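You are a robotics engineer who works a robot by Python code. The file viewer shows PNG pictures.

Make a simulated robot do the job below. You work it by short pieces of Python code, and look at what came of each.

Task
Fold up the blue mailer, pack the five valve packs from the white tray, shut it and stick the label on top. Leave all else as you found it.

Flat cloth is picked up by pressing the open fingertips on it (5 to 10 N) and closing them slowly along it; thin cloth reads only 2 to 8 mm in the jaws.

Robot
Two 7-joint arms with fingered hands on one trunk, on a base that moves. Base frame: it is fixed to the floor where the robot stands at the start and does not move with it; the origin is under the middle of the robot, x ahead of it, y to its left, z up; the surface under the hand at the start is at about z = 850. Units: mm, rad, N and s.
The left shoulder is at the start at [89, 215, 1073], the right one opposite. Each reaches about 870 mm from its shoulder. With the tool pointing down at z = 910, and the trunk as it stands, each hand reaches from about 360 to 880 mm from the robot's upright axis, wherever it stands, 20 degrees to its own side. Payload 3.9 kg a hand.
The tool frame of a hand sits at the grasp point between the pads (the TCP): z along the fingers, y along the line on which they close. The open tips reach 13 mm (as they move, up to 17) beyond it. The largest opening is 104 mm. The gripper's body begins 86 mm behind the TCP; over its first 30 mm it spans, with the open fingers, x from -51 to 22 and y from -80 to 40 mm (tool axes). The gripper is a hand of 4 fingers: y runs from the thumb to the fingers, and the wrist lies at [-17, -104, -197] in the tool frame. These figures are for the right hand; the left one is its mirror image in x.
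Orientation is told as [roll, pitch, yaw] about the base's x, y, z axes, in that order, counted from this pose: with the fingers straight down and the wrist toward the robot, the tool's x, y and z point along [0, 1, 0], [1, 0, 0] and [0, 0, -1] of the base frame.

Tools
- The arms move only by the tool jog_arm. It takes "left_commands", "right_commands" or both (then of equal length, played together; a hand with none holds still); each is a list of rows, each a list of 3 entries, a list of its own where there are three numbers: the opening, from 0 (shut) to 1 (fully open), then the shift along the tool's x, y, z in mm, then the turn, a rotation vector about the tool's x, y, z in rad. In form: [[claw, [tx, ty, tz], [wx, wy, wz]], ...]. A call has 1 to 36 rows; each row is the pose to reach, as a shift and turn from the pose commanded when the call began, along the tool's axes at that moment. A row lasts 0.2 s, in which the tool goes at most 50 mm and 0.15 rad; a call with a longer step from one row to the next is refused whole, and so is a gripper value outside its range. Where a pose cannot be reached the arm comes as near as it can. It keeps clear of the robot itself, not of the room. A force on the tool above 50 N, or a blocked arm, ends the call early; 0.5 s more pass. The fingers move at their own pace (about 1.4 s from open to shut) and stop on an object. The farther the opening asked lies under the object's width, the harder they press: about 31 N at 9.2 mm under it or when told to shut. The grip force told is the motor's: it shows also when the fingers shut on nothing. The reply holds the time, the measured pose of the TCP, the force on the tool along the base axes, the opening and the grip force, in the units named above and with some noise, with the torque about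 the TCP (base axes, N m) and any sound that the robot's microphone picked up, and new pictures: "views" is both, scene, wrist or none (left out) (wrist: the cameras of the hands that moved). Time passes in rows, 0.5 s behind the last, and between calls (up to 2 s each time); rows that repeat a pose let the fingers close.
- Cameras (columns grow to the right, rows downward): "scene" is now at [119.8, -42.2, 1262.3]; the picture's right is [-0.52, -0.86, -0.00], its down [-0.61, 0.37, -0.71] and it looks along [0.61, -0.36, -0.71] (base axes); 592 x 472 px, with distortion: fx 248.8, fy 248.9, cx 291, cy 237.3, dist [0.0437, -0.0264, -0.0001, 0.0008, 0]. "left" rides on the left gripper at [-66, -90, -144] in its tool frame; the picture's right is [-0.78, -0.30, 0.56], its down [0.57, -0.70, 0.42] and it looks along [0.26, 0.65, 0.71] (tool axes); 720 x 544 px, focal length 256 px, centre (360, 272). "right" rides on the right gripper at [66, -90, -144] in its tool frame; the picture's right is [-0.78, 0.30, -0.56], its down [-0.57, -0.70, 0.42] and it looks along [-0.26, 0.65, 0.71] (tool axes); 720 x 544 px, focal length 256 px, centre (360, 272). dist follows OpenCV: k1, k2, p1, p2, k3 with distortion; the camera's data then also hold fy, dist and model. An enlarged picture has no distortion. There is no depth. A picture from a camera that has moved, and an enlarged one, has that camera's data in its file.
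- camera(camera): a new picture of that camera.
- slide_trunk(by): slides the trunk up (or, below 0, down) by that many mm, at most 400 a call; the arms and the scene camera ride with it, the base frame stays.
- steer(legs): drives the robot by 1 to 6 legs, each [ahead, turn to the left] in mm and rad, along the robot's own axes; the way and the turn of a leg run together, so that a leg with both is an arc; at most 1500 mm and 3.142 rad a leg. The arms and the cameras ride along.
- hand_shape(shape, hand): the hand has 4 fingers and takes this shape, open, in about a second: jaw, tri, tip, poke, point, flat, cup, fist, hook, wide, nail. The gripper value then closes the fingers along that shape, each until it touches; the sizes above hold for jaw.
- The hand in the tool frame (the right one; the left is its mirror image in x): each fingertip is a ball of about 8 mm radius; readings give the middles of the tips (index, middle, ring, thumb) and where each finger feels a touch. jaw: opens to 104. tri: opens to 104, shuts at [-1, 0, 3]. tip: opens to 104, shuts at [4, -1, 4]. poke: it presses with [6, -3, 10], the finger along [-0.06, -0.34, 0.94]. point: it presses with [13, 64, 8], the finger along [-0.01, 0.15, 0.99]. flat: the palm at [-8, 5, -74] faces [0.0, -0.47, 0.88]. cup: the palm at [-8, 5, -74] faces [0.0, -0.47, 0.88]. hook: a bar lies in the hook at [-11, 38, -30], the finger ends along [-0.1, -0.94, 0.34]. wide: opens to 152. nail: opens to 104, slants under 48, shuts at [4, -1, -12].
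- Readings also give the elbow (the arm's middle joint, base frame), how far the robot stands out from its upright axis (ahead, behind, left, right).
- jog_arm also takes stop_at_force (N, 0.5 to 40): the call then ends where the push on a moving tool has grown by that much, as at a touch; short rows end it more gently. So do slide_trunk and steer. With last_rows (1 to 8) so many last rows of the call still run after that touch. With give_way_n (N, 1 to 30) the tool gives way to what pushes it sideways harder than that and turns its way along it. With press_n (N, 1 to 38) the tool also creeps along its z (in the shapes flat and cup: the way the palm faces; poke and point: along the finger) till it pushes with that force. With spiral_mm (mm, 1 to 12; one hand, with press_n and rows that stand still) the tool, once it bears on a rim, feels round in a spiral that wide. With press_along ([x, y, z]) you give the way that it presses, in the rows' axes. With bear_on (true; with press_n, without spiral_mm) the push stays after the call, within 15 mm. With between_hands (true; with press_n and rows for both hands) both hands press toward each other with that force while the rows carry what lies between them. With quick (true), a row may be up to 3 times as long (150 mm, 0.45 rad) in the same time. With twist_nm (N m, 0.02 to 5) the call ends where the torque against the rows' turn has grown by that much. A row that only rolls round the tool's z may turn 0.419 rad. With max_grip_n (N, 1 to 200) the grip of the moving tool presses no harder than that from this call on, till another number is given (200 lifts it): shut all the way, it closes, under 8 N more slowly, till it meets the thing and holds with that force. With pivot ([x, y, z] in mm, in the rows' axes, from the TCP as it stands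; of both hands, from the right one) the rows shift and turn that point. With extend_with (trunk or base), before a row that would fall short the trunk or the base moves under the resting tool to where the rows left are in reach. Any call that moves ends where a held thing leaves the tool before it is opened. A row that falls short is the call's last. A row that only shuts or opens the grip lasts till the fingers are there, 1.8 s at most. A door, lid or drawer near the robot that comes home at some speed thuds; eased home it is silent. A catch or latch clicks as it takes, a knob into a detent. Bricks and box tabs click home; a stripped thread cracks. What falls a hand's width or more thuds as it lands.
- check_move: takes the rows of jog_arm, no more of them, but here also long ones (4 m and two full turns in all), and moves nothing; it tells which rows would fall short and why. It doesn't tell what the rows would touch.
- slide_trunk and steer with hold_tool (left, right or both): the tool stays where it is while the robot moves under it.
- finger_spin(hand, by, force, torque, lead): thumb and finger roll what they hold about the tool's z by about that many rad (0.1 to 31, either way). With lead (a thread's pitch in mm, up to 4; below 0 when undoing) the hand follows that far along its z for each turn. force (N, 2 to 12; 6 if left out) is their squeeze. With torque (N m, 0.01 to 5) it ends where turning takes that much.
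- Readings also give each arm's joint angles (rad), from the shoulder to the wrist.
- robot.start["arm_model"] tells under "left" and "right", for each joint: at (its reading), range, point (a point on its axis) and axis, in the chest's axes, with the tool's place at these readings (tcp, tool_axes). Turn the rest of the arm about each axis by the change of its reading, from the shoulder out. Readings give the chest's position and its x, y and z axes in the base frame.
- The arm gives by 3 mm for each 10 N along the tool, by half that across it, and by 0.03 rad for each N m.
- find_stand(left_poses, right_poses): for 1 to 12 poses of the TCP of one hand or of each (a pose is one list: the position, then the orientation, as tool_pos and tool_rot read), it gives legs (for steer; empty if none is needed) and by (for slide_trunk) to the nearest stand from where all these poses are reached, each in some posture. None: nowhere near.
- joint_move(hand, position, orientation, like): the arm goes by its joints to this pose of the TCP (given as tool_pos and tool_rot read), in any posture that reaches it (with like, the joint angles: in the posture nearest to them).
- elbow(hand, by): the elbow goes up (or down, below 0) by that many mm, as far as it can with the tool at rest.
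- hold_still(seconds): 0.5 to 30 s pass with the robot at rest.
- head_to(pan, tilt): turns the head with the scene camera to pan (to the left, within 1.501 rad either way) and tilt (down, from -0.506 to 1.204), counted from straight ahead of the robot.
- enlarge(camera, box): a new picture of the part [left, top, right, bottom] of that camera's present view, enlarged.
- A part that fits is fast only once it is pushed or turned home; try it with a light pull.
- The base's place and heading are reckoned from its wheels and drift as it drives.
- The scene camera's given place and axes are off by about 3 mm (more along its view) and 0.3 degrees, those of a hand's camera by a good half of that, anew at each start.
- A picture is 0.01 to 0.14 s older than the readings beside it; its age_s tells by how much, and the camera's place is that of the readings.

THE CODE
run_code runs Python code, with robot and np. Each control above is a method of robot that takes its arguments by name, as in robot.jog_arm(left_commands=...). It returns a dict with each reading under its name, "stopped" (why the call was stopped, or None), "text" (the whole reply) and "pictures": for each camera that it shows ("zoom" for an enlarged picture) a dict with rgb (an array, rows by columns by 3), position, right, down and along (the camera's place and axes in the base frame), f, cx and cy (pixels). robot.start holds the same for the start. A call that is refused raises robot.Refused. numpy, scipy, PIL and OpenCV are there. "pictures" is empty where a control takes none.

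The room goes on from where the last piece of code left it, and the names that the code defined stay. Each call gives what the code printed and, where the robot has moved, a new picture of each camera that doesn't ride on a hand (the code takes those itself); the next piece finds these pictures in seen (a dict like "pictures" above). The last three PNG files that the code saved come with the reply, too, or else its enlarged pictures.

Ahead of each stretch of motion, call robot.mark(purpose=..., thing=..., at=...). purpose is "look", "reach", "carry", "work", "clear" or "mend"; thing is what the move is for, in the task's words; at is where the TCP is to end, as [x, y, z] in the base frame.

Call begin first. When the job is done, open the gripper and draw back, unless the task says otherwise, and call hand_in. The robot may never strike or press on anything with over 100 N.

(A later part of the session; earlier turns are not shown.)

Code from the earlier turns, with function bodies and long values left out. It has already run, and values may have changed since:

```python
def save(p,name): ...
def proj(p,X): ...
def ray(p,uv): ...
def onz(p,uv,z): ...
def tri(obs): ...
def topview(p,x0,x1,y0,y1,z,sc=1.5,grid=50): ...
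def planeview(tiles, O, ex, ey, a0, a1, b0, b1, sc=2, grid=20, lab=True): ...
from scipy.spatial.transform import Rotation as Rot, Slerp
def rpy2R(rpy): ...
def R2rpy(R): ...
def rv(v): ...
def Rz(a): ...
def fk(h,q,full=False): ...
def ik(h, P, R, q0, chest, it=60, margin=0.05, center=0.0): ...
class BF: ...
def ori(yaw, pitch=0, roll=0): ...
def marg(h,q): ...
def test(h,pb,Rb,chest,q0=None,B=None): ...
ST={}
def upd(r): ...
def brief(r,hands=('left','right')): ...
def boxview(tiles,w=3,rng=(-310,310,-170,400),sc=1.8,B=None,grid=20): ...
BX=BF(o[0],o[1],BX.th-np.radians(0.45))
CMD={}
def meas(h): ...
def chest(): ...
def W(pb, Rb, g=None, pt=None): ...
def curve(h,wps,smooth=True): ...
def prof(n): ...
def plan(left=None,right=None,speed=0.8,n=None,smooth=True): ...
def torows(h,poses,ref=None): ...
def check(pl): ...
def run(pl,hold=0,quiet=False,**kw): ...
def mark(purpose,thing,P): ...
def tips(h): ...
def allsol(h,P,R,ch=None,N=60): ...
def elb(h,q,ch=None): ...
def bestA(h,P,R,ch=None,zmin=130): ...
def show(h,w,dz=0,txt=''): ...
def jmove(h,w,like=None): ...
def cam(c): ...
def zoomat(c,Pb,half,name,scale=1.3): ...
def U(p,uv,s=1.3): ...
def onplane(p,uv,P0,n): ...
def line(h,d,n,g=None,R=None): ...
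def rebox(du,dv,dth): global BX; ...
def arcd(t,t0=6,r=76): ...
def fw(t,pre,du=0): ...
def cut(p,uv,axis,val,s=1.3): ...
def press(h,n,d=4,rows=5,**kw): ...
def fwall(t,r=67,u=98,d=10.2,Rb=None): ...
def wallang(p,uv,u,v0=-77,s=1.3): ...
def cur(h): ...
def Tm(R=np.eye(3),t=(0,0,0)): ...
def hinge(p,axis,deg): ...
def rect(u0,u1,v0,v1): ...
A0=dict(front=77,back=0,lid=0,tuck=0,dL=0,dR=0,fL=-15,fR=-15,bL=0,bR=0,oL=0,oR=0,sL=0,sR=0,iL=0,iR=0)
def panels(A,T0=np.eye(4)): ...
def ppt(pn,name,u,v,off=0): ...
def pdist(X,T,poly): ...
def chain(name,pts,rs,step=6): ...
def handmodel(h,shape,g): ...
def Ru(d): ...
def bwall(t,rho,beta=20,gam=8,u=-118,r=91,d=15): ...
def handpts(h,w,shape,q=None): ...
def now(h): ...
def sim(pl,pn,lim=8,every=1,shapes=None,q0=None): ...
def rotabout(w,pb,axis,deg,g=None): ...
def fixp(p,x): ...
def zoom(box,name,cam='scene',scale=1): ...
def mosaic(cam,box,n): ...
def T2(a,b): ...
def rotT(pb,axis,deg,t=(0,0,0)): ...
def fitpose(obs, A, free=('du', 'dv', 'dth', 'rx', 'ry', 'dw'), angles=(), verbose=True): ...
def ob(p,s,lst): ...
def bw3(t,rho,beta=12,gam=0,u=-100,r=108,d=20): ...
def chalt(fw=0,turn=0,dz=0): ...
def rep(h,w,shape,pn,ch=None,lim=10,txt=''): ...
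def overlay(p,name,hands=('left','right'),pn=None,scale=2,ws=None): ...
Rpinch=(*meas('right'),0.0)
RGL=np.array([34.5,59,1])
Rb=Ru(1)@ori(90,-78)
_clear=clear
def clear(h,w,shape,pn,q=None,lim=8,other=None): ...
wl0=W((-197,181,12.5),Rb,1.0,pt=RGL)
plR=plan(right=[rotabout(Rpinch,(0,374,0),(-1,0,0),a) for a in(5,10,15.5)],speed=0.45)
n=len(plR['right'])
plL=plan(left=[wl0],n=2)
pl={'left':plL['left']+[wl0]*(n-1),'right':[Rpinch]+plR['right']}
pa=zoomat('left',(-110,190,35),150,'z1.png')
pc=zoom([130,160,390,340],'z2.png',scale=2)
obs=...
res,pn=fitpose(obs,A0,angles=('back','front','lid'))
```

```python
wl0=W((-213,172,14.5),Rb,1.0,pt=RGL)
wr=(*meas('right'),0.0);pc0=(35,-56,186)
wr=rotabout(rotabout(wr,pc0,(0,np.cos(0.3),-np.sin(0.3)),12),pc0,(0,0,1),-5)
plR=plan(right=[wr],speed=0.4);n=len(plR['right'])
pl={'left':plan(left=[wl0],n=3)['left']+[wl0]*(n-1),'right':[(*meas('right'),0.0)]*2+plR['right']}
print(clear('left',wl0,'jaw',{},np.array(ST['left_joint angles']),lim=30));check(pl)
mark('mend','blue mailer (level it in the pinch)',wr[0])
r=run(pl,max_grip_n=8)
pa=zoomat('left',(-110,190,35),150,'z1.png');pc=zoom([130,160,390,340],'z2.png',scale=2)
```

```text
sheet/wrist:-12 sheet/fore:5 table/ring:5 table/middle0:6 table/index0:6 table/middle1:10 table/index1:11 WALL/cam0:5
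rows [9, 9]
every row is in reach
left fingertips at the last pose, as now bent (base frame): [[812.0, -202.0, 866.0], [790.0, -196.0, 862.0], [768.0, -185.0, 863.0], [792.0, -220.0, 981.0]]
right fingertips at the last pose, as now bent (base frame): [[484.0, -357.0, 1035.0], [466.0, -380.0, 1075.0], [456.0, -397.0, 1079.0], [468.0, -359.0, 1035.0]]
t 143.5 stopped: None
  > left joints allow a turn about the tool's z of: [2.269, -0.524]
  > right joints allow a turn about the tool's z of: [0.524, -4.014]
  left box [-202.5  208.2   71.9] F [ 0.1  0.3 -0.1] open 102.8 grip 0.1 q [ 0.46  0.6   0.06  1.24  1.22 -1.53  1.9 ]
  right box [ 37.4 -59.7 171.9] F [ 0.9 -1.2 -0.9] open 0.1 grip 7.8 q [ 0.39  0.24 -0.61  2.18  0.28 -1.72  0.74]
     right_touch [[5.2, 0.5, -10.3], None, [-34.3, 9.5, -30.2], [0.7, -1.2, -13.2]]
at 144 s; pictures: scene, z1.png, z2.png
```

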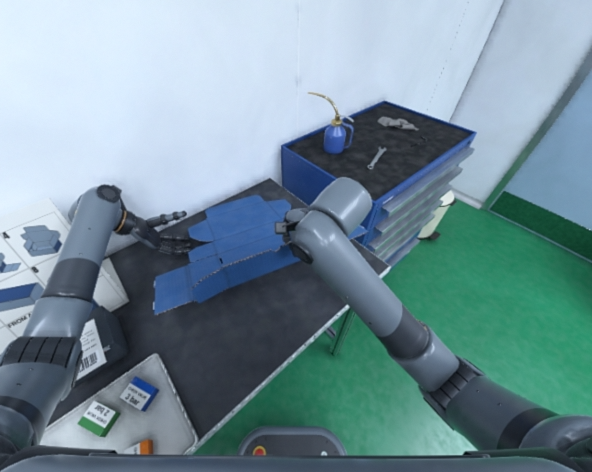

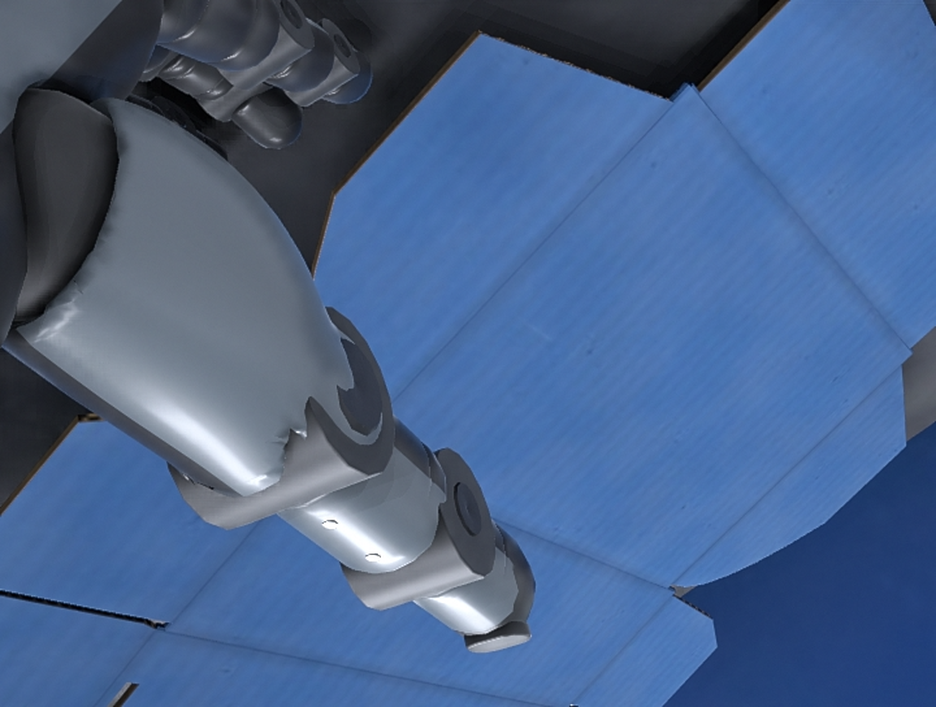

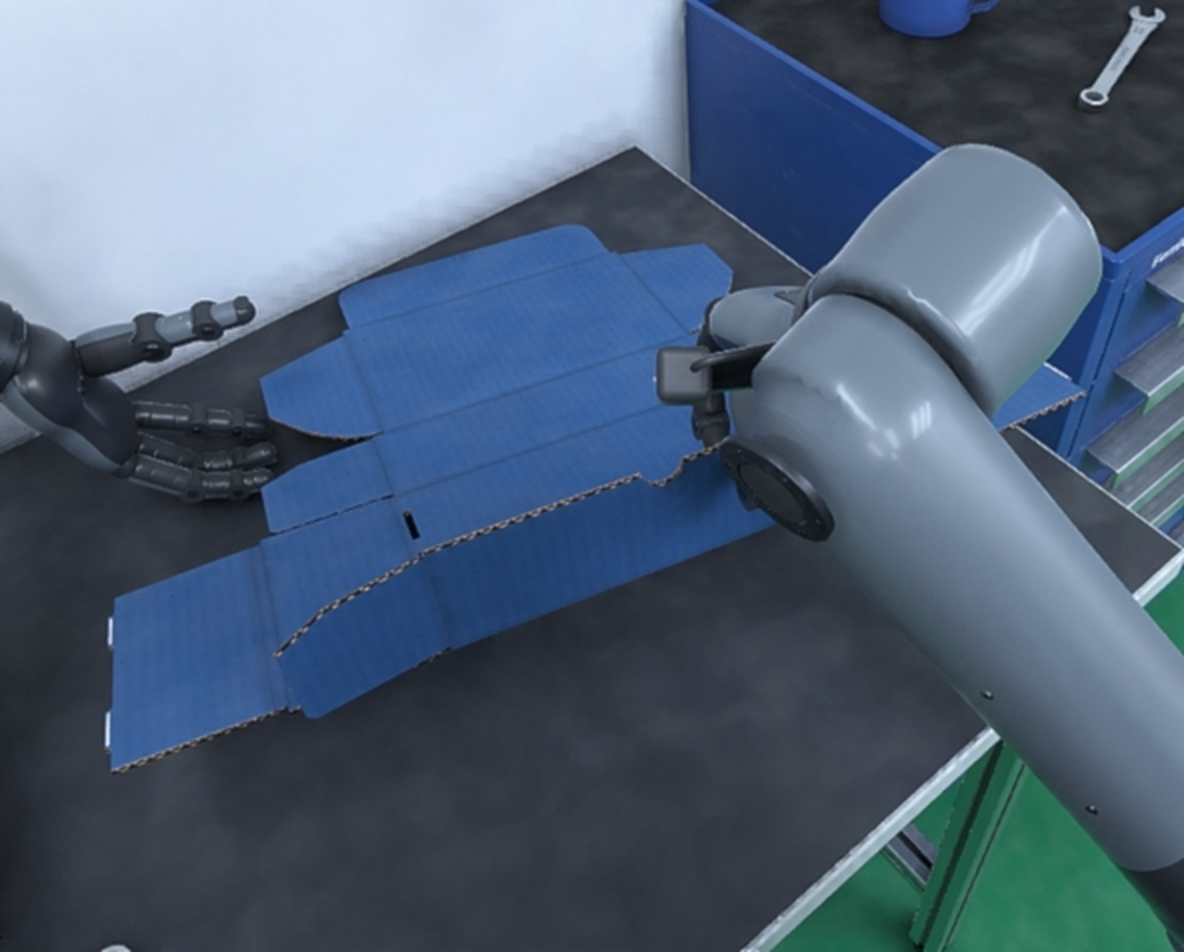

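```python
obs=ob(pc,2,[((115,599),'iL',(-278,71.5),1.5),((112,768),'iL',(-278,-71.5),1.5),((1083,392),'iR',(278,-71.5),1.5),((407,512),'base',(-115,56.7),1.5),((416,538),'base',(-115,25),1.5),((611,251),'lid',(110.5,304),1.5),((343,331),'lid',(-110.5,304),1.5),((384,433),'lid',(-110.5,156),1.5),((422,554),'front',(-118.5,-153),0),((638,476),'front',(-10.5,-153),0),((704,244),'dR',(176,274),1.5),((260,379),'dL',(-176,274),1.5)])+ob(pa,1.3,[((481,34),'dL',(-176,274),1.5),((335,194),'dL',(-176,219),1.5),((690,84),'lid',(-110.5,304),1.5),((672,587),'lid',(110.5,156),1.5),((133,683),'base',(-115,56.7),1.5),((912,351),'lid',(110.5,304),1.5)])
res,pn=fitpose(obs,A0,angles=('back','front','lid'))
for nm,pt in [('dL',(-176,219)),('dL',(-176,274)),('dL',(-153,186)),('lid',(-110,156)),('bL',(-191,135)),('iL',(-278,72)),('tuck',(-90,374)),('tuck',(90,374)),('front',(36,-139)),('base',(0,85))]: print(nm,pt,np.round(ppt(pn,nm,*pt,-1.5),1))
wl1=W((-128,180,12.5),Rb,1.0,pt=RGL)
pl=plan(left=[wl1],speed=0.35);sim(pl,pn,lim=6)
```

```text
{'du': -8.82, 'dv': 8.37, 'dth': 4.51, 'rx': -18.46, 'ry': 0.87, 'dw': 95.41, 'back': 2.13, 'front': 74.31, 'lid': 3.11} res [ 0.1 -0.2 -0.1  1.2  1.2 -0.4 -0.4 -0.5  0.6  0.3  2.6 -0.   0.4  0.5
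 -0.7 -1.1 -0.6  0.2  1.6 -0.9 -1.7 -0.7  0.1 -1.2  0.6 -1.2 -0.4  0.4
 -0.2 -1.2 -0.9 -1.1 -2.1 -0.1  0.   0.3]
dL (-176, 219) [-201.2  204.6   37.1]
dL (-176, 274) [-205.5  258.    24.6]
dL (-153, 186) [-175.7  174.4   44.4]
lid (-110, 156) [-130.5  148.5   50.6]
bL (-191, 135) [-209.7  122.1   57.5]
iL (-278, 72) [-291.5   55.2   76.8]
tuck (-90, 374) [-127.5  361.6    0.4]
tuck (90, 374) [ 51.9 375.3  -2.3]
front (36, -139) [ 33.8 -59.6 182.7]
base (0, 85) [-15.4  88.7  68.5]
0 l sheet/wrist:-7 sheet/fore:-6 table/ring:4 table/middle0:5 table/index0:5 WALL/cam0:3  
1 l sheet/wrist:3 sheet/fore:4 table/ring:4 table/middle0:4 table/index0:5 WALL/cam0:6  
2 l dL/index1:2 dL/index0:3 table/ring:4 table/middle0:4 table/index0:5  
3 l dL/index1:-4 dL/index2:-3 dL/middle1:2 dL/middle2:2 dL/index0:3 table/ring:4 table/middle0:4  
4 l dL/index2:-10 dL/index1:-7 dL/middle2:-5 dL/middle1:-1 dL/index0:3 table/ring:4 table/middle0:4  
5 l dL/index2:-12 dL/middle2:-10 dL/index1:-7 dL/middle1:-1 dL/ring:2 dL/index0:3 table/ring:3  
6 l dL/middle2:-12 dL/index2:-12 dL/index1:-7 dL/ring:-2 dL/middle1:-1 dL/index0:3 table/ring:3  
7 l dL/middle2:-12 dL/index2:-12 dL/index1:-7 dL/ring:-3 dL/middle1:-1 table/ring:3 dL/index0:3  [ 0.58  0.7  -0.31  1.23  1.41 -1.28  2.05]
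at 144 s; pictures: none, as the robot has not moved
```

```python
Rb1=Ru(-2)@ori(92,-81)
wl1=W((-148,171,14.5),Rb1,1.0,pt=RGL)
pl=plan(left=[W((-185,170,13.5),Ru(0)@ori(91,-79.5),1.0,pt=RGL),wl1],speed=0.35);sim(pl,pn,lim=5)
```

```text
0 l sheet/wrist:-8 sheet/fore:-7 table/ring:4 table/middle0:5 table/index0:5 WALL/cam0:4  
1 l sheet/wrist:1 sheet/fore:2 table/ring:4 table/middle0:4 table/index0:5  
2 l dL/index1:3 table/index0:4 table/middle0:4 table/ring:4  
3 l dL/index1:-2 dL/index2:-2 table/index0:4 table/middle0:4 table/ring:5  
4 l dL/index2:-5 dL/index1:-2 dL/middle2:1 dL/middle1:3 table/index0:4 table/middle0:5  
5 l dL/index2:-7 dL/index1:-2 dL/middle2:-1 dL/middle1:3 table/index0:4 table/middle0:5  [ 0.51  0.7  -0.22  1.24  1.45 -1.32  2.05]
at 144 s; pictures: none, as the robot has not moved
```

```python
wl1=W((-152,171,16),Rb1,1.0,pt=RGL)
wr=rotabout((*meas('right'),0.0),(0,368,0),(-1,0,0),2.0)
pl=plan(left=[W((-187,170,15),Ru(0)@ori(91,-79.5),1.0,pt=RGL),wl1],speed=0.35);n=len(pl['left'])
pl['right']=plan(right=[wr],n=3)['right']+[wr]*(n-3)
mark('reach','blue mailer back wall',wl1[0])
r=run(pl,max_grip_n=8)
print(tips('left'))
pa=zoomat('left',(-130,190,35),150,'z1.png');pc=zoom([130,160,390,340],'z2.png',scale=2)
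```

```text
t 145.0 stopped: None
  > left joints allow a turn about the tool's z of: [2.443, -0.524]
  > right joints allow a turn about the tool's z of: [0.524, -4.014]
  left box [-145.7  205.6   72.7] F [-0.2 -0.6 -0.3] open 102.8 grip 0.0 q [ 0.49  0.51  0.03  1.26  1.19 -1.49  2.01]
     left_touch [[-15.3, 36.6, -30.3], None, None, None]
  right box [ 37.8 -52.7 187.4] F [ 0.7 -0.9  0.2] open 0.1 grip 7.9 q [ 0.46  0.22 -0.58  2.14  0.32 -1.78  0.74]
     right_touch [[5.8, 0.5, -10.2], None, None, [1.1, -0.7, -13.2]]
[[-151.58980389  216.10452132   17.04221432]
 [-150.56118949  192.91120337   13.31100076]
 [-153.49874386  169.11265489   14.39260355]
 [-135.49956954  208.01065703  131.27427514]]
at 145 s; pictures: scene, z1.png, z2.png
```

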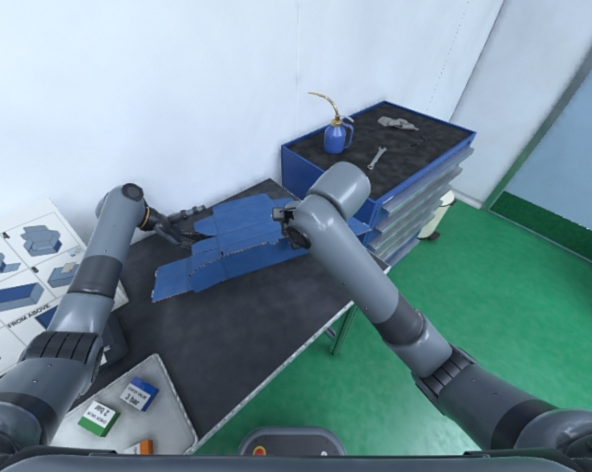

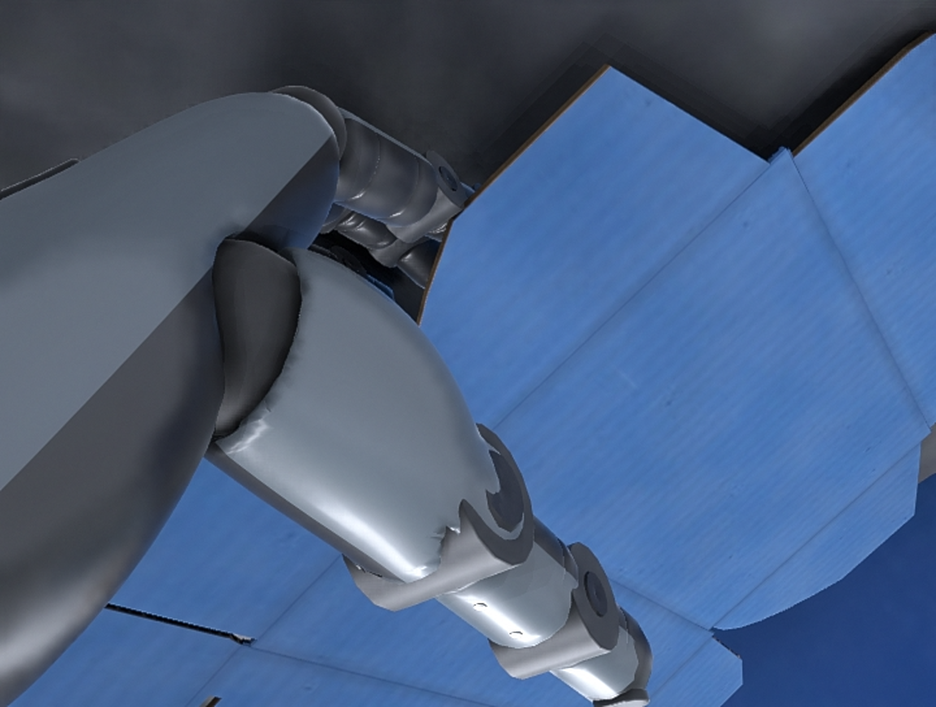

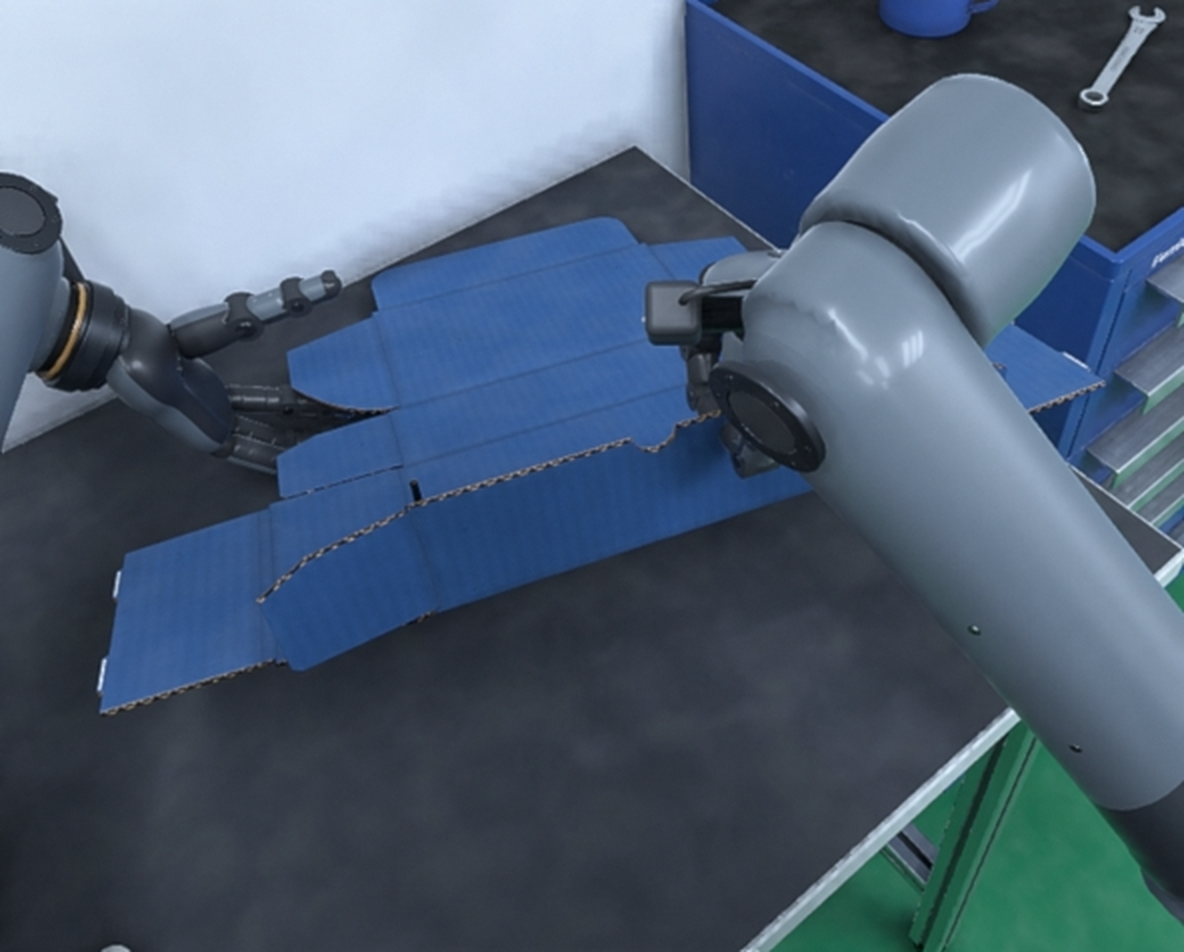

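```python
obs=ob(pc,2,[((125,554),'iL',(-278,71.5),1.5),((100,710),'iL',(-278,-71.5),1.5),((1103,382),'iR',(278,-71.5),1.5),((413,481),'base',(-115,56.7),1.5),((642,244),'lid',(110.5,304),1.5),((372,313),'lid',(-110.5,304),1.5),((397,408),'lid',(-110.5,156),1.5),((412,508),'front',(-118.5,-153),0),((628,440),'front',(-10.5,-153),0),((735,237),'dR',(176,274),1.5),((287,352),'dL',(-176,274),1.5)])+ob(pa,1.3,[((608,66),'dL',(-176,274),1.5),((453,222),'dL',(-176,219),1.5),((786,148),'lid',(-110.5,304),1.5),((712,629),'lid',(110.5,156),1.5),((216,698),'base',(-115,56.7),1.5),((929,428),'lid',(110.5,304),1.5)])
res,pn=fitpose(obs,A0,angles=('back','front','lid'))
for nm,pt in [('dL',(-176,219)),('dL',(-176,274)),('dL',(-153,186)),('lid',(-110,156)),('tuck',(-90,374)),('tuck',(90,374)),('front',(36,-139)),('front',(36,-77)),('base',(0,85))]: print(nm,pt,np.round(ppt(pn,nm,*pt,-1.5),1))
T=pn['lid'][0];print('tips in blank',np.round((tips('left')-T[:3,3])@T[:3,:3],1));print(tips('right')[[0,3]])
```

```text
{'du': -3.08, 'dv': 15.3, 'dth': 0.86, 'rx': -20.66, 'ry': 0.5, 'dw': 107.31, 'back': 2.92, 'front': 73.68, 'lid': 2.14} res [ 0.1 -0.3 -0.3  0.4  0.2  0.5  0.1 -0.2  1.2 -0.6  0.4  0.1  1.6 -1.8
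 -2.3 -0.1  2.5 -0.5 -3.3  0.2  0.6  0.9  0.3 -0.3 -0.4 -0.4 -0.3 -0.1
 -0.2 -0.8 -1.  -0.4  0.   1.3]
dL (-176, 219) [-182.4  221.    40.7]
dL (-176, 274) [-183.3  274.    25.9]
dL (-153, 186) [-158.9  189.6   49.4]
lid (-110, 156) [-115.5  161.2   57.1]
tuck (-90, 374) [-98.8 371.5  -1.7]
tuck (90, 374) [ 81.2 373.9  -3.2]
front (36, -139) [ 34.6 -52.5 197.5]
front (36, -77) [ 34.1 -57.2 135.7]
base (0, 85) [-4.4 94.8 77.3]
tips in blank [[-145.   220.1  -24. ]
 [-144.3  198.8  -33.8]
 [-147.5  175.6  -39.2]
 [-130.   181.4   84. ]]
[[ 33.61330784 -43.54993685 200.56471523]
 [ 39.79248008 -58.37416044 200.88129916]]
at 145 s; pictures: none, as the robot has not moved
```

```python
PR,RR=meas('right');PNn=RR.T@(BX.p(tips('right')[[0,3]].mean(0))-PR);print(PNn)
def Rvv(d): return rv([0,np.radians(d),0])
Rc=BX.M.T@RR;Rf=Rz(np.radians(-3))@Rvv(6)@ori(0,15)
sl=Slerp([0,1],Rot.from_matrix([Rc,Rf]))
Rw=[W(p,sl(f).as_matrix(),0.0,pt=PNn) for p,f in [((36,-76,197),0.0),((35,-95,170),0.2),((34,-112,118),0.6),((33,-120,63),1)]]
pl=plan(right=Rw,speed=0.4);check(pl)
mark('carry','blue mailer (front back down on the table)',Rw[-1][0])
r=run(pl,max_grip_n=8)
pa=zoomat('left',(-130,170,35),150,'z1.png');pc=zoom([130,160,390,340],'z2.png',scale=2)
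```

```text
[  3.9   0.3 -12.9]
rows [11]
every row is in reach
right fingertips at the last pose, as now bent (base frame): [[425.0, -335.0, 914.0], [398.0, -350.0, 953.0], [388.0, -367.0, 957.0], [409.0, -337.0, 910.0]]
t 147.7 stopped: None
  > right joints allow a turn about the tool's z of: [1.047, -5.76]
  left box [-146.   205.1   73. ] F [-0.7 -0.8 -0.2] open 100.7 grip 0.0 q [ 0.49  0.51  0.03  1.26  1.19 -1.49  2.01]
     left_touch [[-11.0, 43.0, -23.1], None, None, None]
  right box [  34.9 -118.6   50.7] F [ 1.8 -1.3  2.1] open 0.7 grip 8.1 q [-0.1   0.48 -0.86  2.22 -0.28 -1.    0.78]
     right_touch [[8.3, 1.8, -8.1], None, None, [0.5, -2.0, -12.6]]
at 148 s; pictures: scene, z1.png, z2.png
```

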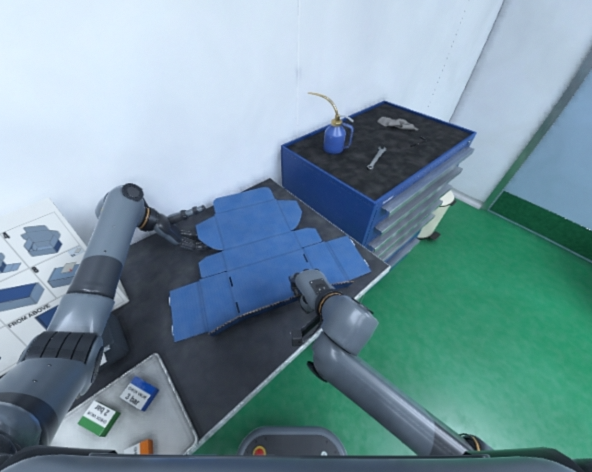

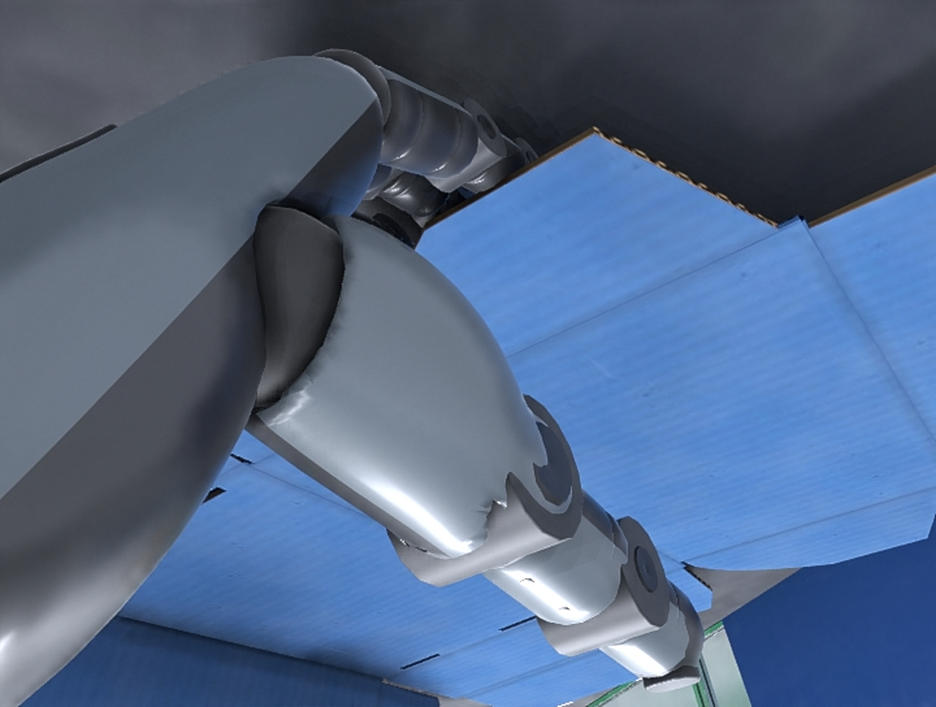

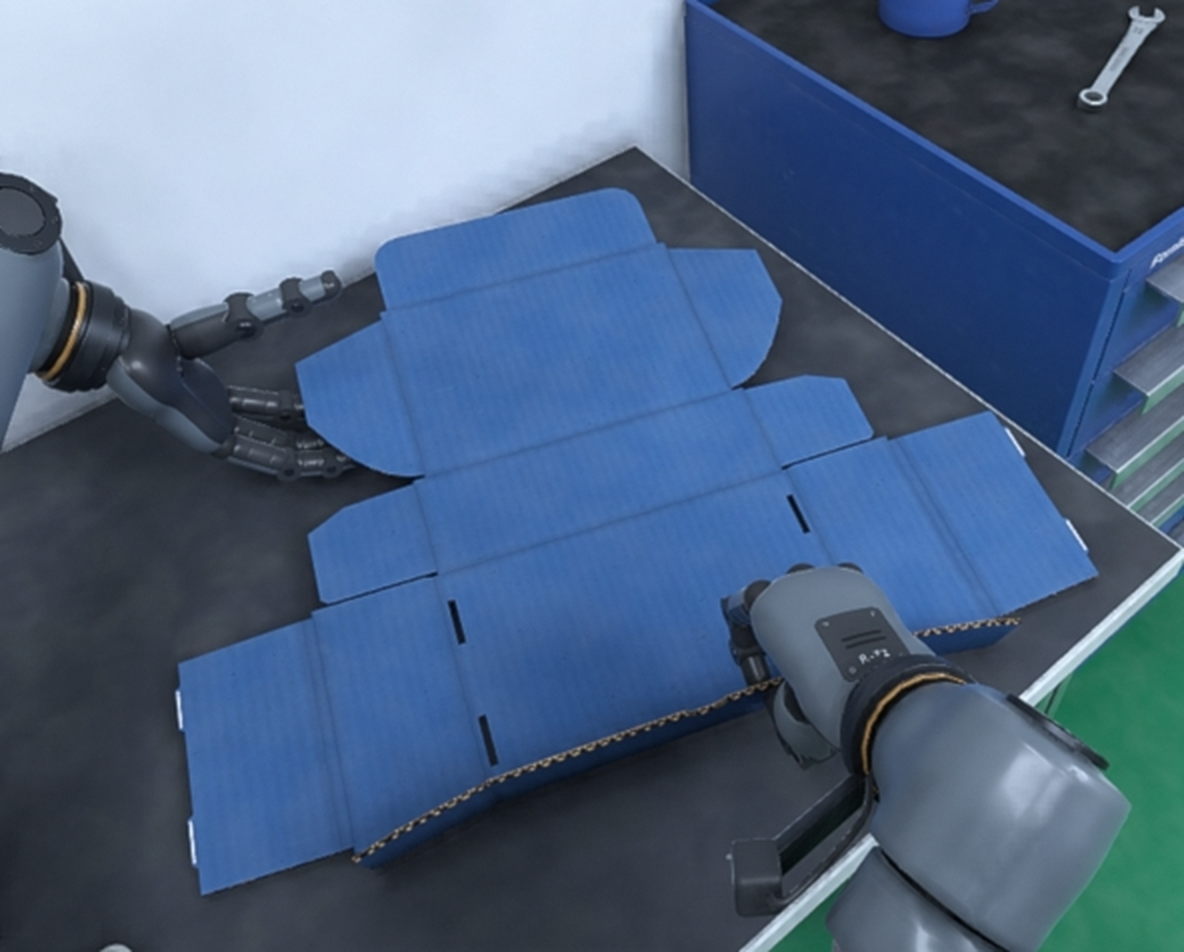

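```python
obs=ob(pc,2,[((179,663),'iL',(-278,71.5),1.5),((201,892),'iL',(-278,-71.5),1.5),((1096,573),'iR',(278,-71.5),1.5),((989,412),'iR',(278,71.5),1.5),((452,600),'base',(-115,56.7),1.5),((493,763),'base',(-115,-56.7),1.5),((790,494),'base',(115,56.7),1.5),((663,243),'lid',(110.5,304),1.5),((381,312),'lid',(-110.5,304),1.5),((425,476),'lid',(-110.5,156),1.5),((487,783),'front',(-118.5,-153),0),((755,249),'dR',(176,274),1.5),((296,364),'dL',(-176,274),1.5)])+ob(pa,1.3,[((593,130),'dL',(-176,274),1.5),((427,229),'dL',(-176,219),1.5),((800,219),'lid',(-110.5,304),1.5),((684,565),'lid',(110.5,156),1.5),((222,490),'base',(-115,56.7),1.5)])
res,pn=fitpose(obs,A0,angles=('back','front','lid'))
T=pn['lid'][0];print('tips in blank',np.round((tips('left')-T[:3,3])@T[:3,:3],1))
rebox(res['du'],res['dv'],res['dth'])
pn=panels(dict(A0,back=res['back'],lid=res['lid']),Tm(rv(np.radians([res['rx'],res['ry'],0])),(0,0,res['dw'])))
PR,RR=meas('right')
wh=W((8,-8,30),ori(90,1),1.0)
Rw=[(PR+[0,0,2],RR,0.3),(PR+[0,0,40],RR,0.45),W((30,-40,112),ori(45,4),0.9),W((12,-10,85),ori(85,1),1.0),wh]
pl=plan(right=Rw,speed=0.8);pl['right']=[(PR,RR,0.25)]+[(P,R,max(g,0.28)) for P,R,g in pl['right']]
sim(pl,pn,lim=6);check(pl)
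```

```text
{'du': -3.86, 'dv': -25.17, 'dth': -0.53, 'rx': 2.73, 'ry': 0.02, 'dw': 6.07, 'back': 4.51, 'front': 73.94, 'lid': 0.57} res [-0.1 -0.  -0.3  0.5  1.5  0.6  0.3  0.7 -0.  -0.4  1.3 -0.4 -1.   0.1
 -0.2 -1.  -0.1 -0.1 -0.  -2.3  0.2 -0.1 -0.9 -0.1  0.9  1.1  0.3 -0.8
 -0.7 -1.   0.2  0.8 -0.6 -0.5 -0.6  0. ]
tips in blank [[-150.1  238.4  -14.2]
 [-149.1  215.4  -14.4]
 [-151.8  191.9  -10.1]
 [-134.   246.5  100.4]]
BX [ 518.56543416 -329.19592954  850.        ] -17.44
0 r front/middle0:-2 front/middle1:-2 front/ring:-1 front/index0:6  
1 r front/ring:-2 front/middle0:-2 front/middle1:-2  
2 r front/ring:-2 front/middle0:-1 front/middle1:-1  
3 r front/middle0:0 front/middle1:0 front/ring:1  
21 r   [ 0.89  0.55 -1.03  1.56  1.58 -1.18 -0.99]
rows [22]
every row is in reach
right fingertips at the last pose, as now bent (base frame): [[503.0, -325.0, 892.0], [518.0, -340.0, 936.0], [536.0, -348.0, 943.0], [506.0, -342.0, 892.0]]
at 148 s; pictures: scene
```

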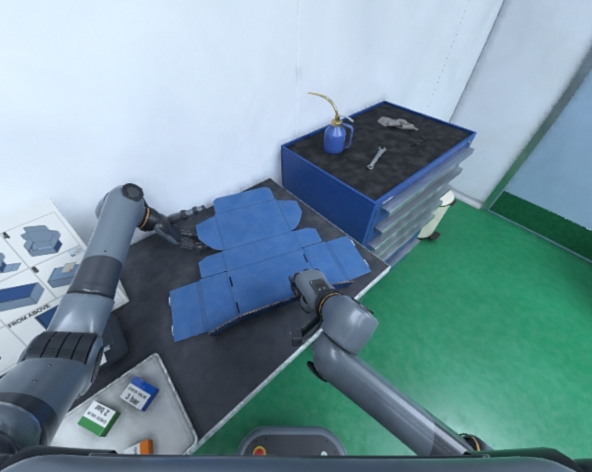

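```python
mark('reach','blue mailer (hold its base down)',BX.p([8,-8,13]))
pl['right']+=[W((8,-8,w_),ori(90,1),1.0) for w_ in(24,19,16)]
r=run(pl,max_grip_n=200)
r=press('right',24,d=5,rows=4)
print(tips('right')[[0,3]])
pa=zoomat('left',(-130,170,35),150,'z1.png');pc=zoom([130,160,390,340],'z2.png',scale=2)
```

```text
t 153.2 stopped: None
  > right joints allow a turn about the tool's z of: [2.443, -2.269]
  left box [-144.5  229.3   72.7] F [-0.7 -0.  -1.7] open 101.8 grip 0.1 q [ 0.49  0.51  0.03  1.26  1.19 -1.49  2.01]
     left_touch [[-9.8, 35.6, -17.5], None, None, None]
  right box [ 9.2 -8.5 14.9] F [ 0.1 -0.5  2.6] open 98.3 grip 0.1 q [ 0.77  0.44 -0.89  1.53  1.43 -1.29 -1.02]
     right_touch [[12.3, 58.2, 9.4], None, None, [-1.0, -60.9, 7.4]]
t 154.6 stopped: None
  > right joints allow a turn about the tool's z of: [2.443, -2.269]
  left box [-143.9  227.3   74.3] F [-0.2  0.4 -1.1] open 104.0 grip 0.0 q [ 0.49  0.51  0.03  1.26  1.19 -1.48  2.  ]
     left_mean force [0.34, -0.31, -0.97]
     left_touch [None, None, [35.8, 54.5, -0.5], None]
  right box [ 5.6 -8.4 10.4] F [ 0.7 -1.8 23.4] open 98.4 grip 0.1 q [ 0.77  0.43 -0.89  1.5   1.43 -1.27 -1.04]
     right_mean force [-1.72, -0.99, 22.11]
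     right_still pressing with 24
     right_touch [[15.0, 59.4, 8.6], None, None, [-0.2, -62.8, 5.7]]
[[-50.82434247 -20.07673846   8.86069779]
 [ 69.25099059  -8.7979312    8.80686613]]
at 155 s; pictures: scene, z1.png, z2.png
```

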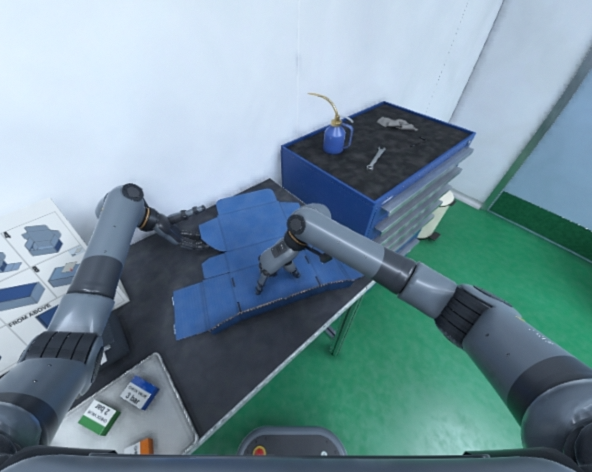

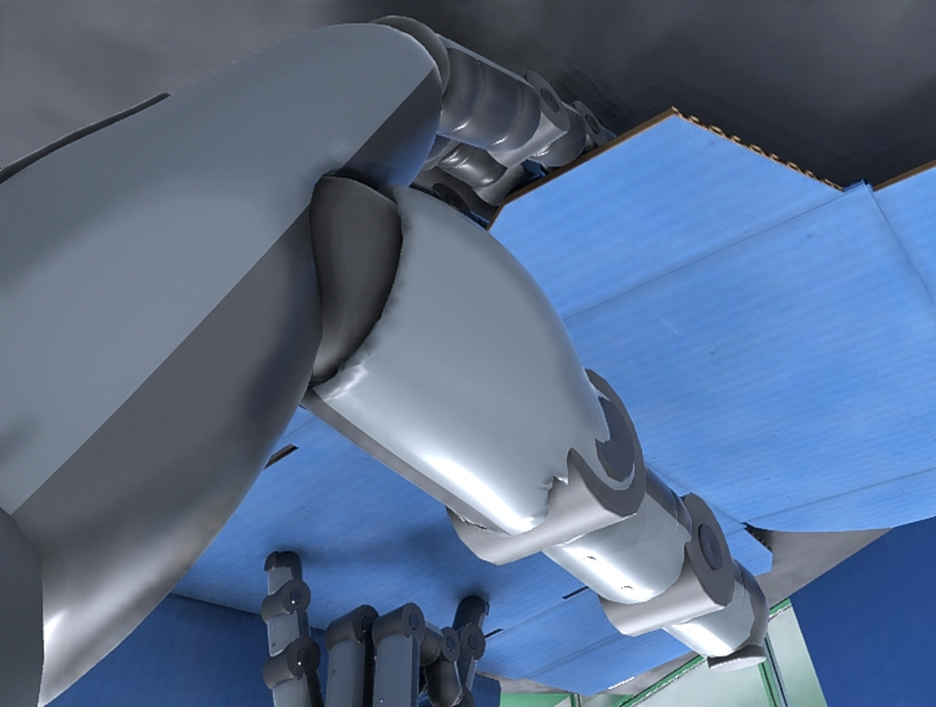

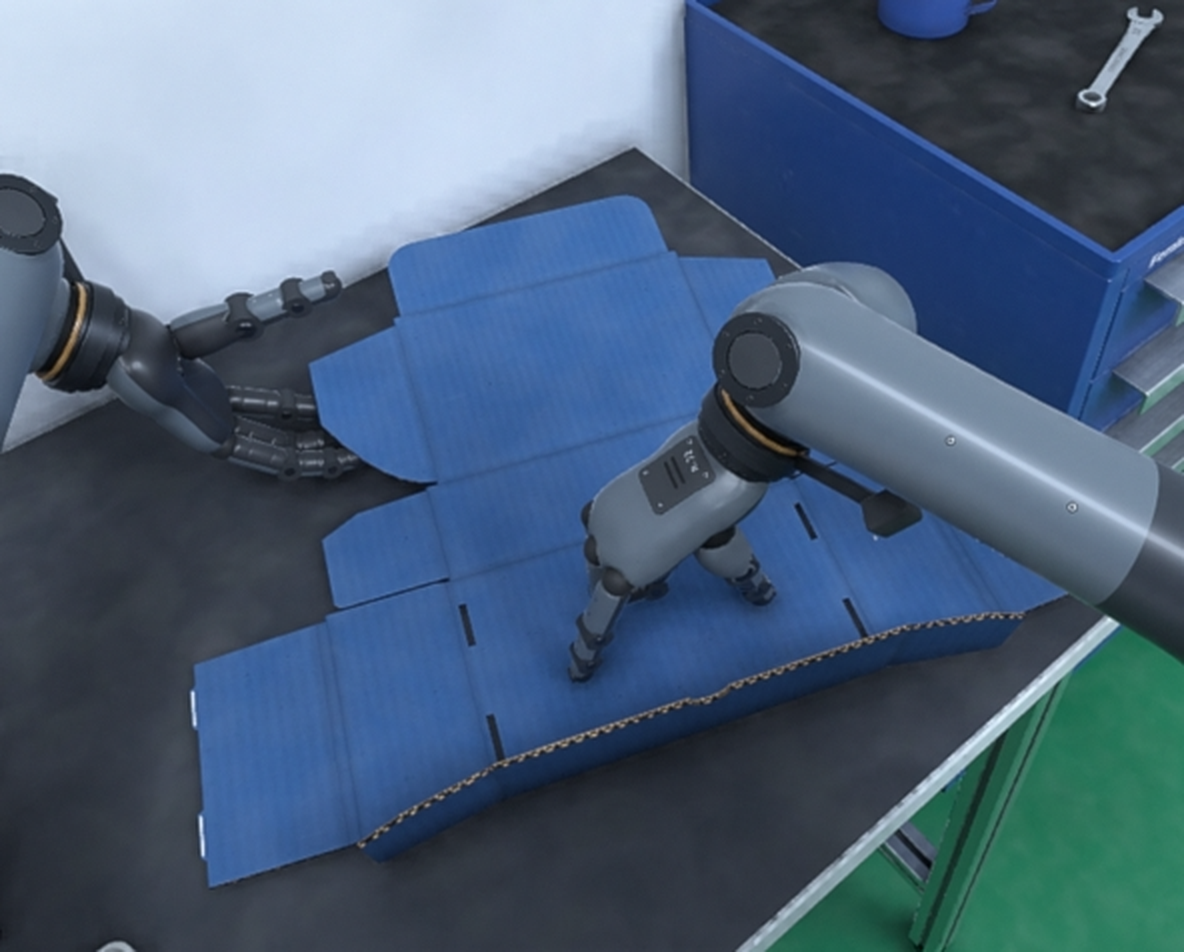

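```python
obs=ob(pc,2,[((195,664),'iL',(-278,71.5),1.5),((209,886),'iL',(-278,-71.5),1.5),((463,604),'base',(-115,56.7),1.5),((500,761),'base',(-115,-56.7),1.5),((798,504),'base',(115,56.7),1.5),((863,636),'base',(115,-56.7),1.5),((675,251),'lid',(110.5,304),1.5),((394,319),'lid',(-110.5,304),1.5),((437,483),'lid',(-110.5,156),1.5),((497,766),'front',(-118.5,-153),0),((310,363),'dL',(-176,274),1.5)])+ob(pa,1.3,[((673,109),'dL',(-176,274),1.5),((502,204),'dL',(-176,219),1.5),((865,181),'lid',(-110.5,304),1.5),((745,523),'lid',(110.5,156),1.5),((296,446),'base',(-115,56.7),1.5)])
res,pn=fitpose(obs,A0,free=('du','dv','dth'),angles=('back','front','lid','dL'))
rebox(res['du'],res['dv'],res['dth']);A0['front']=res['front']
print(tips('left'))
RGL=np.array([34.5,60,0.5])
def bw3(t,rho,beta=0,u=-125,r=115,d=12):
    a=np.radians(t)
    return W((u,77+r*np.cos(a)+d*np.sin(a),1.5+r*np.sin(a)-d*np.cos(a)),Ru(rho)@ori(90,-(90-beta)),1.0,pt=RGL)
keys=[(17,2,4,-146),(24,8,0,-135),(34,16,0,-126),(50,30,0,-124),(70,46,0,-124),(90,60,0,-124)]
pl=plan(left=[bw3(t,rho,b,u) for t,rho,b,u in keys],speed=0.42)
def angof(w):
    X=BX.inv(w[0]+w[1]@RGL);return np.degrees(np.arctan2(X[2]-1.5,X[1]-77)+np.arcsin(12/np.hypot(X[2]-1.5,X[1]-77)))
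sim(pl,lambda i:panels(dict(A0,back=angof(pl['left'][i]))),lim=6,every=2);check(pl)
print(clear('right',(*meas('right'),1.0),'nail',panels(dict(A0,back=92)),np.array(ST['right_joint angles']),lim=30))
```

```text
{'du': 4.5, 'dv': -1.77, 'dth': -0.65, 'back': 5.63, 'front': 76.34, 'lid': 3.25, 'dL': 8.74} res [-0.3  0.1  0.7  0.5  0.  -0.4  1.9 -0.  -1.2 -1.4  2.2  1.1 -0.9 -0.3
  0.7 -0.4  0.7 -2.  -2.6  0.7  0.3  0.1  0.3  0.3  0.2 -0.2 -0.2 -0.3
 -0.6 -0.8 -1.8 -0.1]
BX [ 515.52811764 -332.95858929  850.        ] -18.09
[[-159.02536189  238.91991918   13.89366874]
 [-155.54492102  214.8970087    14.8509062 ]
 [-158.35506522  190.39004907   14.99929518]
 [-139.91849498  229.28507041  133.45916261]]
0 l dL/ring:0 dL/middle1:1 dL/middle0:1 dL/index1:6  
2 l dL/ring:-2 dL/middle1:-0 dL/middle2:3 dL/middle0:3 dL/index1:5  
4 l dL/ring:-3 dL/middle1:0 dL/middle2:0 dL/middle0:5  
6 l dL/ring:-5 dL/middle2:-1 dL/middle1:0 dL/index2:5 dL/middle0:5  
8 l dL/ring:-5 dL/middle2:-2 dL/middle1:1 dL/index2:5 dL/middle0:6  
10 l dL/ring:-5 dL/middle2:-2 dL/middle1:1 dL/index2:6  
12 l dL/ring:-5 dL/middle2:-1 dL/middle1:2  
14 l dL/ring:-5 dL/middle2:-0 dL/middle1:3  
16 l dL/ring:-5 dL/middle2:1 dL/middle1:4  
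18 l dL/ring:-5 dL/middle2:2 dL/middle1:5  
20 l dL/ring:-5 dL/middle2:3 dL/middle1:6  [-0.31  0.49 -0.03  2.29  1.03 -0.73  1.48]
rows [21]
every row is in reach
left fingertips at the last pose, as now bent (base frame): [[664.0, -254.0, 1006.0], [651.0, -252.0, 987.0], [641.0, -244.0, 966.0], [559.0, -219.0, 1057.0]]
base/thumb0:-5 base/index0:-2 table/thumb0:-2 table/index0:1 lid/fore:9 dR/fore:9 lid/wrist:10
at 155 s; pictures: scene
```

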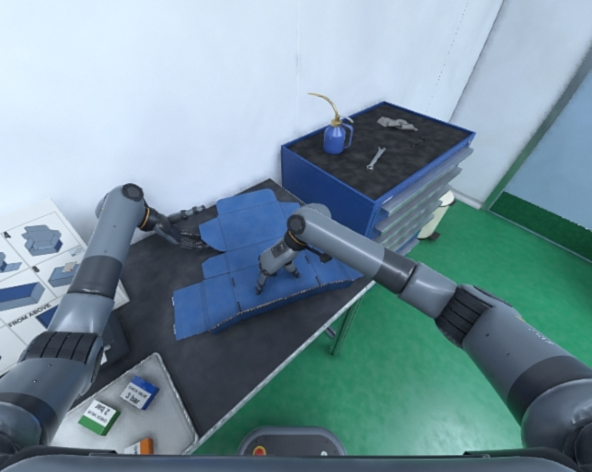

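```python
keys=[(17,2,4,-146),(24,8,0,-132),(34,16,0,-118),(50,28,0,-112),(65,38,0,-112),(78,45,0,-112)]
keys2=[(95,52,0,-112),(110,58,0,-112),(125,64,0,-112),(143,72,0,-112)]
pl=plan(left=[bw3(t,rho,b,u) for t,rho,b,u in keys+keys2],speed=0.6);check(pl)
whf=W((232,-28,13),ori(70,0),0.62)
b=bestA('right',whf[0],whf[1]);print(b)
for t,rho,b_,u in keys[-1:]+keys2:
    pn=panels(dict(A0,back=t-4,lid=10,dL=5))
    print(t,'L',clear('left',bw3(t,rho,b_,u),'jaw',pn,lim=8),'| R',clear('right',whf,'nail',pn,b[1],lim=15))
```

```text
rows [18]
every row is in reach
left fingertips at the last pose, as now bent (base frame): [[560.0, -233.0, 976.0], [551.0, -232.0, 953.0], [546.0, -226.0, 930.0], [447.0, -194.0, 1002.0]]
(np.float64(0.9092510913386977), array([ 0.75560674,  0.94024392, -0.91325426,  1.51230692,  1.76726016,
       -1.09787891, -1.13146911]), array([ 348.8210058 , -388.43148259,  300.5812091 ]))
78 L dL/ring:-4 lid/ring:0 | R oR/index0:-2 iR/thumb0:-1 sR/index0:1 table/index0:1 table/thumb0:2 iR/index0:6
95 L dL/ring:-3 lid/ring:0 | R oR/index0:-2 iR/thumb0:-1 sR/index0:1 table/index0:1 table/thumb0:2 iR/index0:6
110 L dL/ring:-3 lid/ring:0 | R oR/index0:-2 iR/thumb0:-1 sR/index0:1 table/index0:1 table/thumb0:2 iR/index0:6
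125 L tuck/thumb0:-3 dL/ring:-1 lid/ring:0 lid/thumb0:2 | R oR/index0:-2 iR/thumb0:-1 sR/index0:1 table/index0:1 table/thumb0:2 iR/index0:6 dR/palm:15
143 L dL/ring:-0 lid/ring:0 tuck/thumb0:8 | R oR/index0:-2 iR/thumb0:-1 sR/index0:1 table/index0:1 table/thumb0:2 dR/index2:5 iR/index0:6
at 155 s; pictures: scene
```

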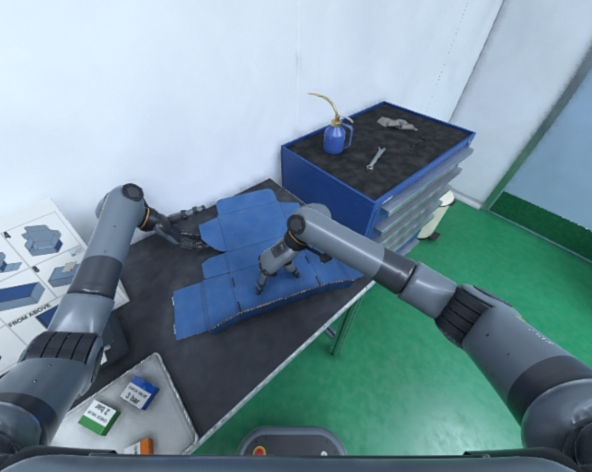

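```python
pl=plan(left=[bw3(t,rho,b,u) for t,rho,b,u in keys],speed=0.42)
mark('work','blue mailer back wall',pl['left'][-1][0])
r=run(pl,hold=2)
print(tips('left'))
pa=zoomat('left',(-80,110,100),170,'z1.png');pc=zoom([130,130,410,340],'z2.png',scale=2)
```

```text
t 158.7 stopped: None
  > left joints allow a turn about the tool's z of: [4.014, -1.745]
  left box [-113.5   96.8  180.2] F [-2.7  1.6 -1.4] open 104.0 grip 0.0 q [-0.09  0.36  0.05  2.17  1.   -1.08  1.68]
     left_mean force [2.93, 2.21, -1.27]
     left_touch [None, None, [37.2, 40.2, -50.6], None]
  right box [ 2.9 -5.7 10.4] F [ 2.8 -1.5 24.6] open 99.2 grip 0.1 q [ 0.77  0.44 -0.89  1.51  1.42 -1.28 -1.03]
     right_mean force [-2.81, -1.41, 24.5]
     right_still pressing with 24
     right_touch [[14.2, 57.5, 9.1], None, None, [0.3, -60.5, 6.7]]
[[-111.44331868  146.51450905  146.06841846]
 [-109.4797212   131.14536437  130.04519542]
 [-113.69817335  112.63593842  114.75742866]
 [-112.34330553   54.31417892  223.26031665]]
at 159 s; pictures: scene, z1.png, z2.png
```

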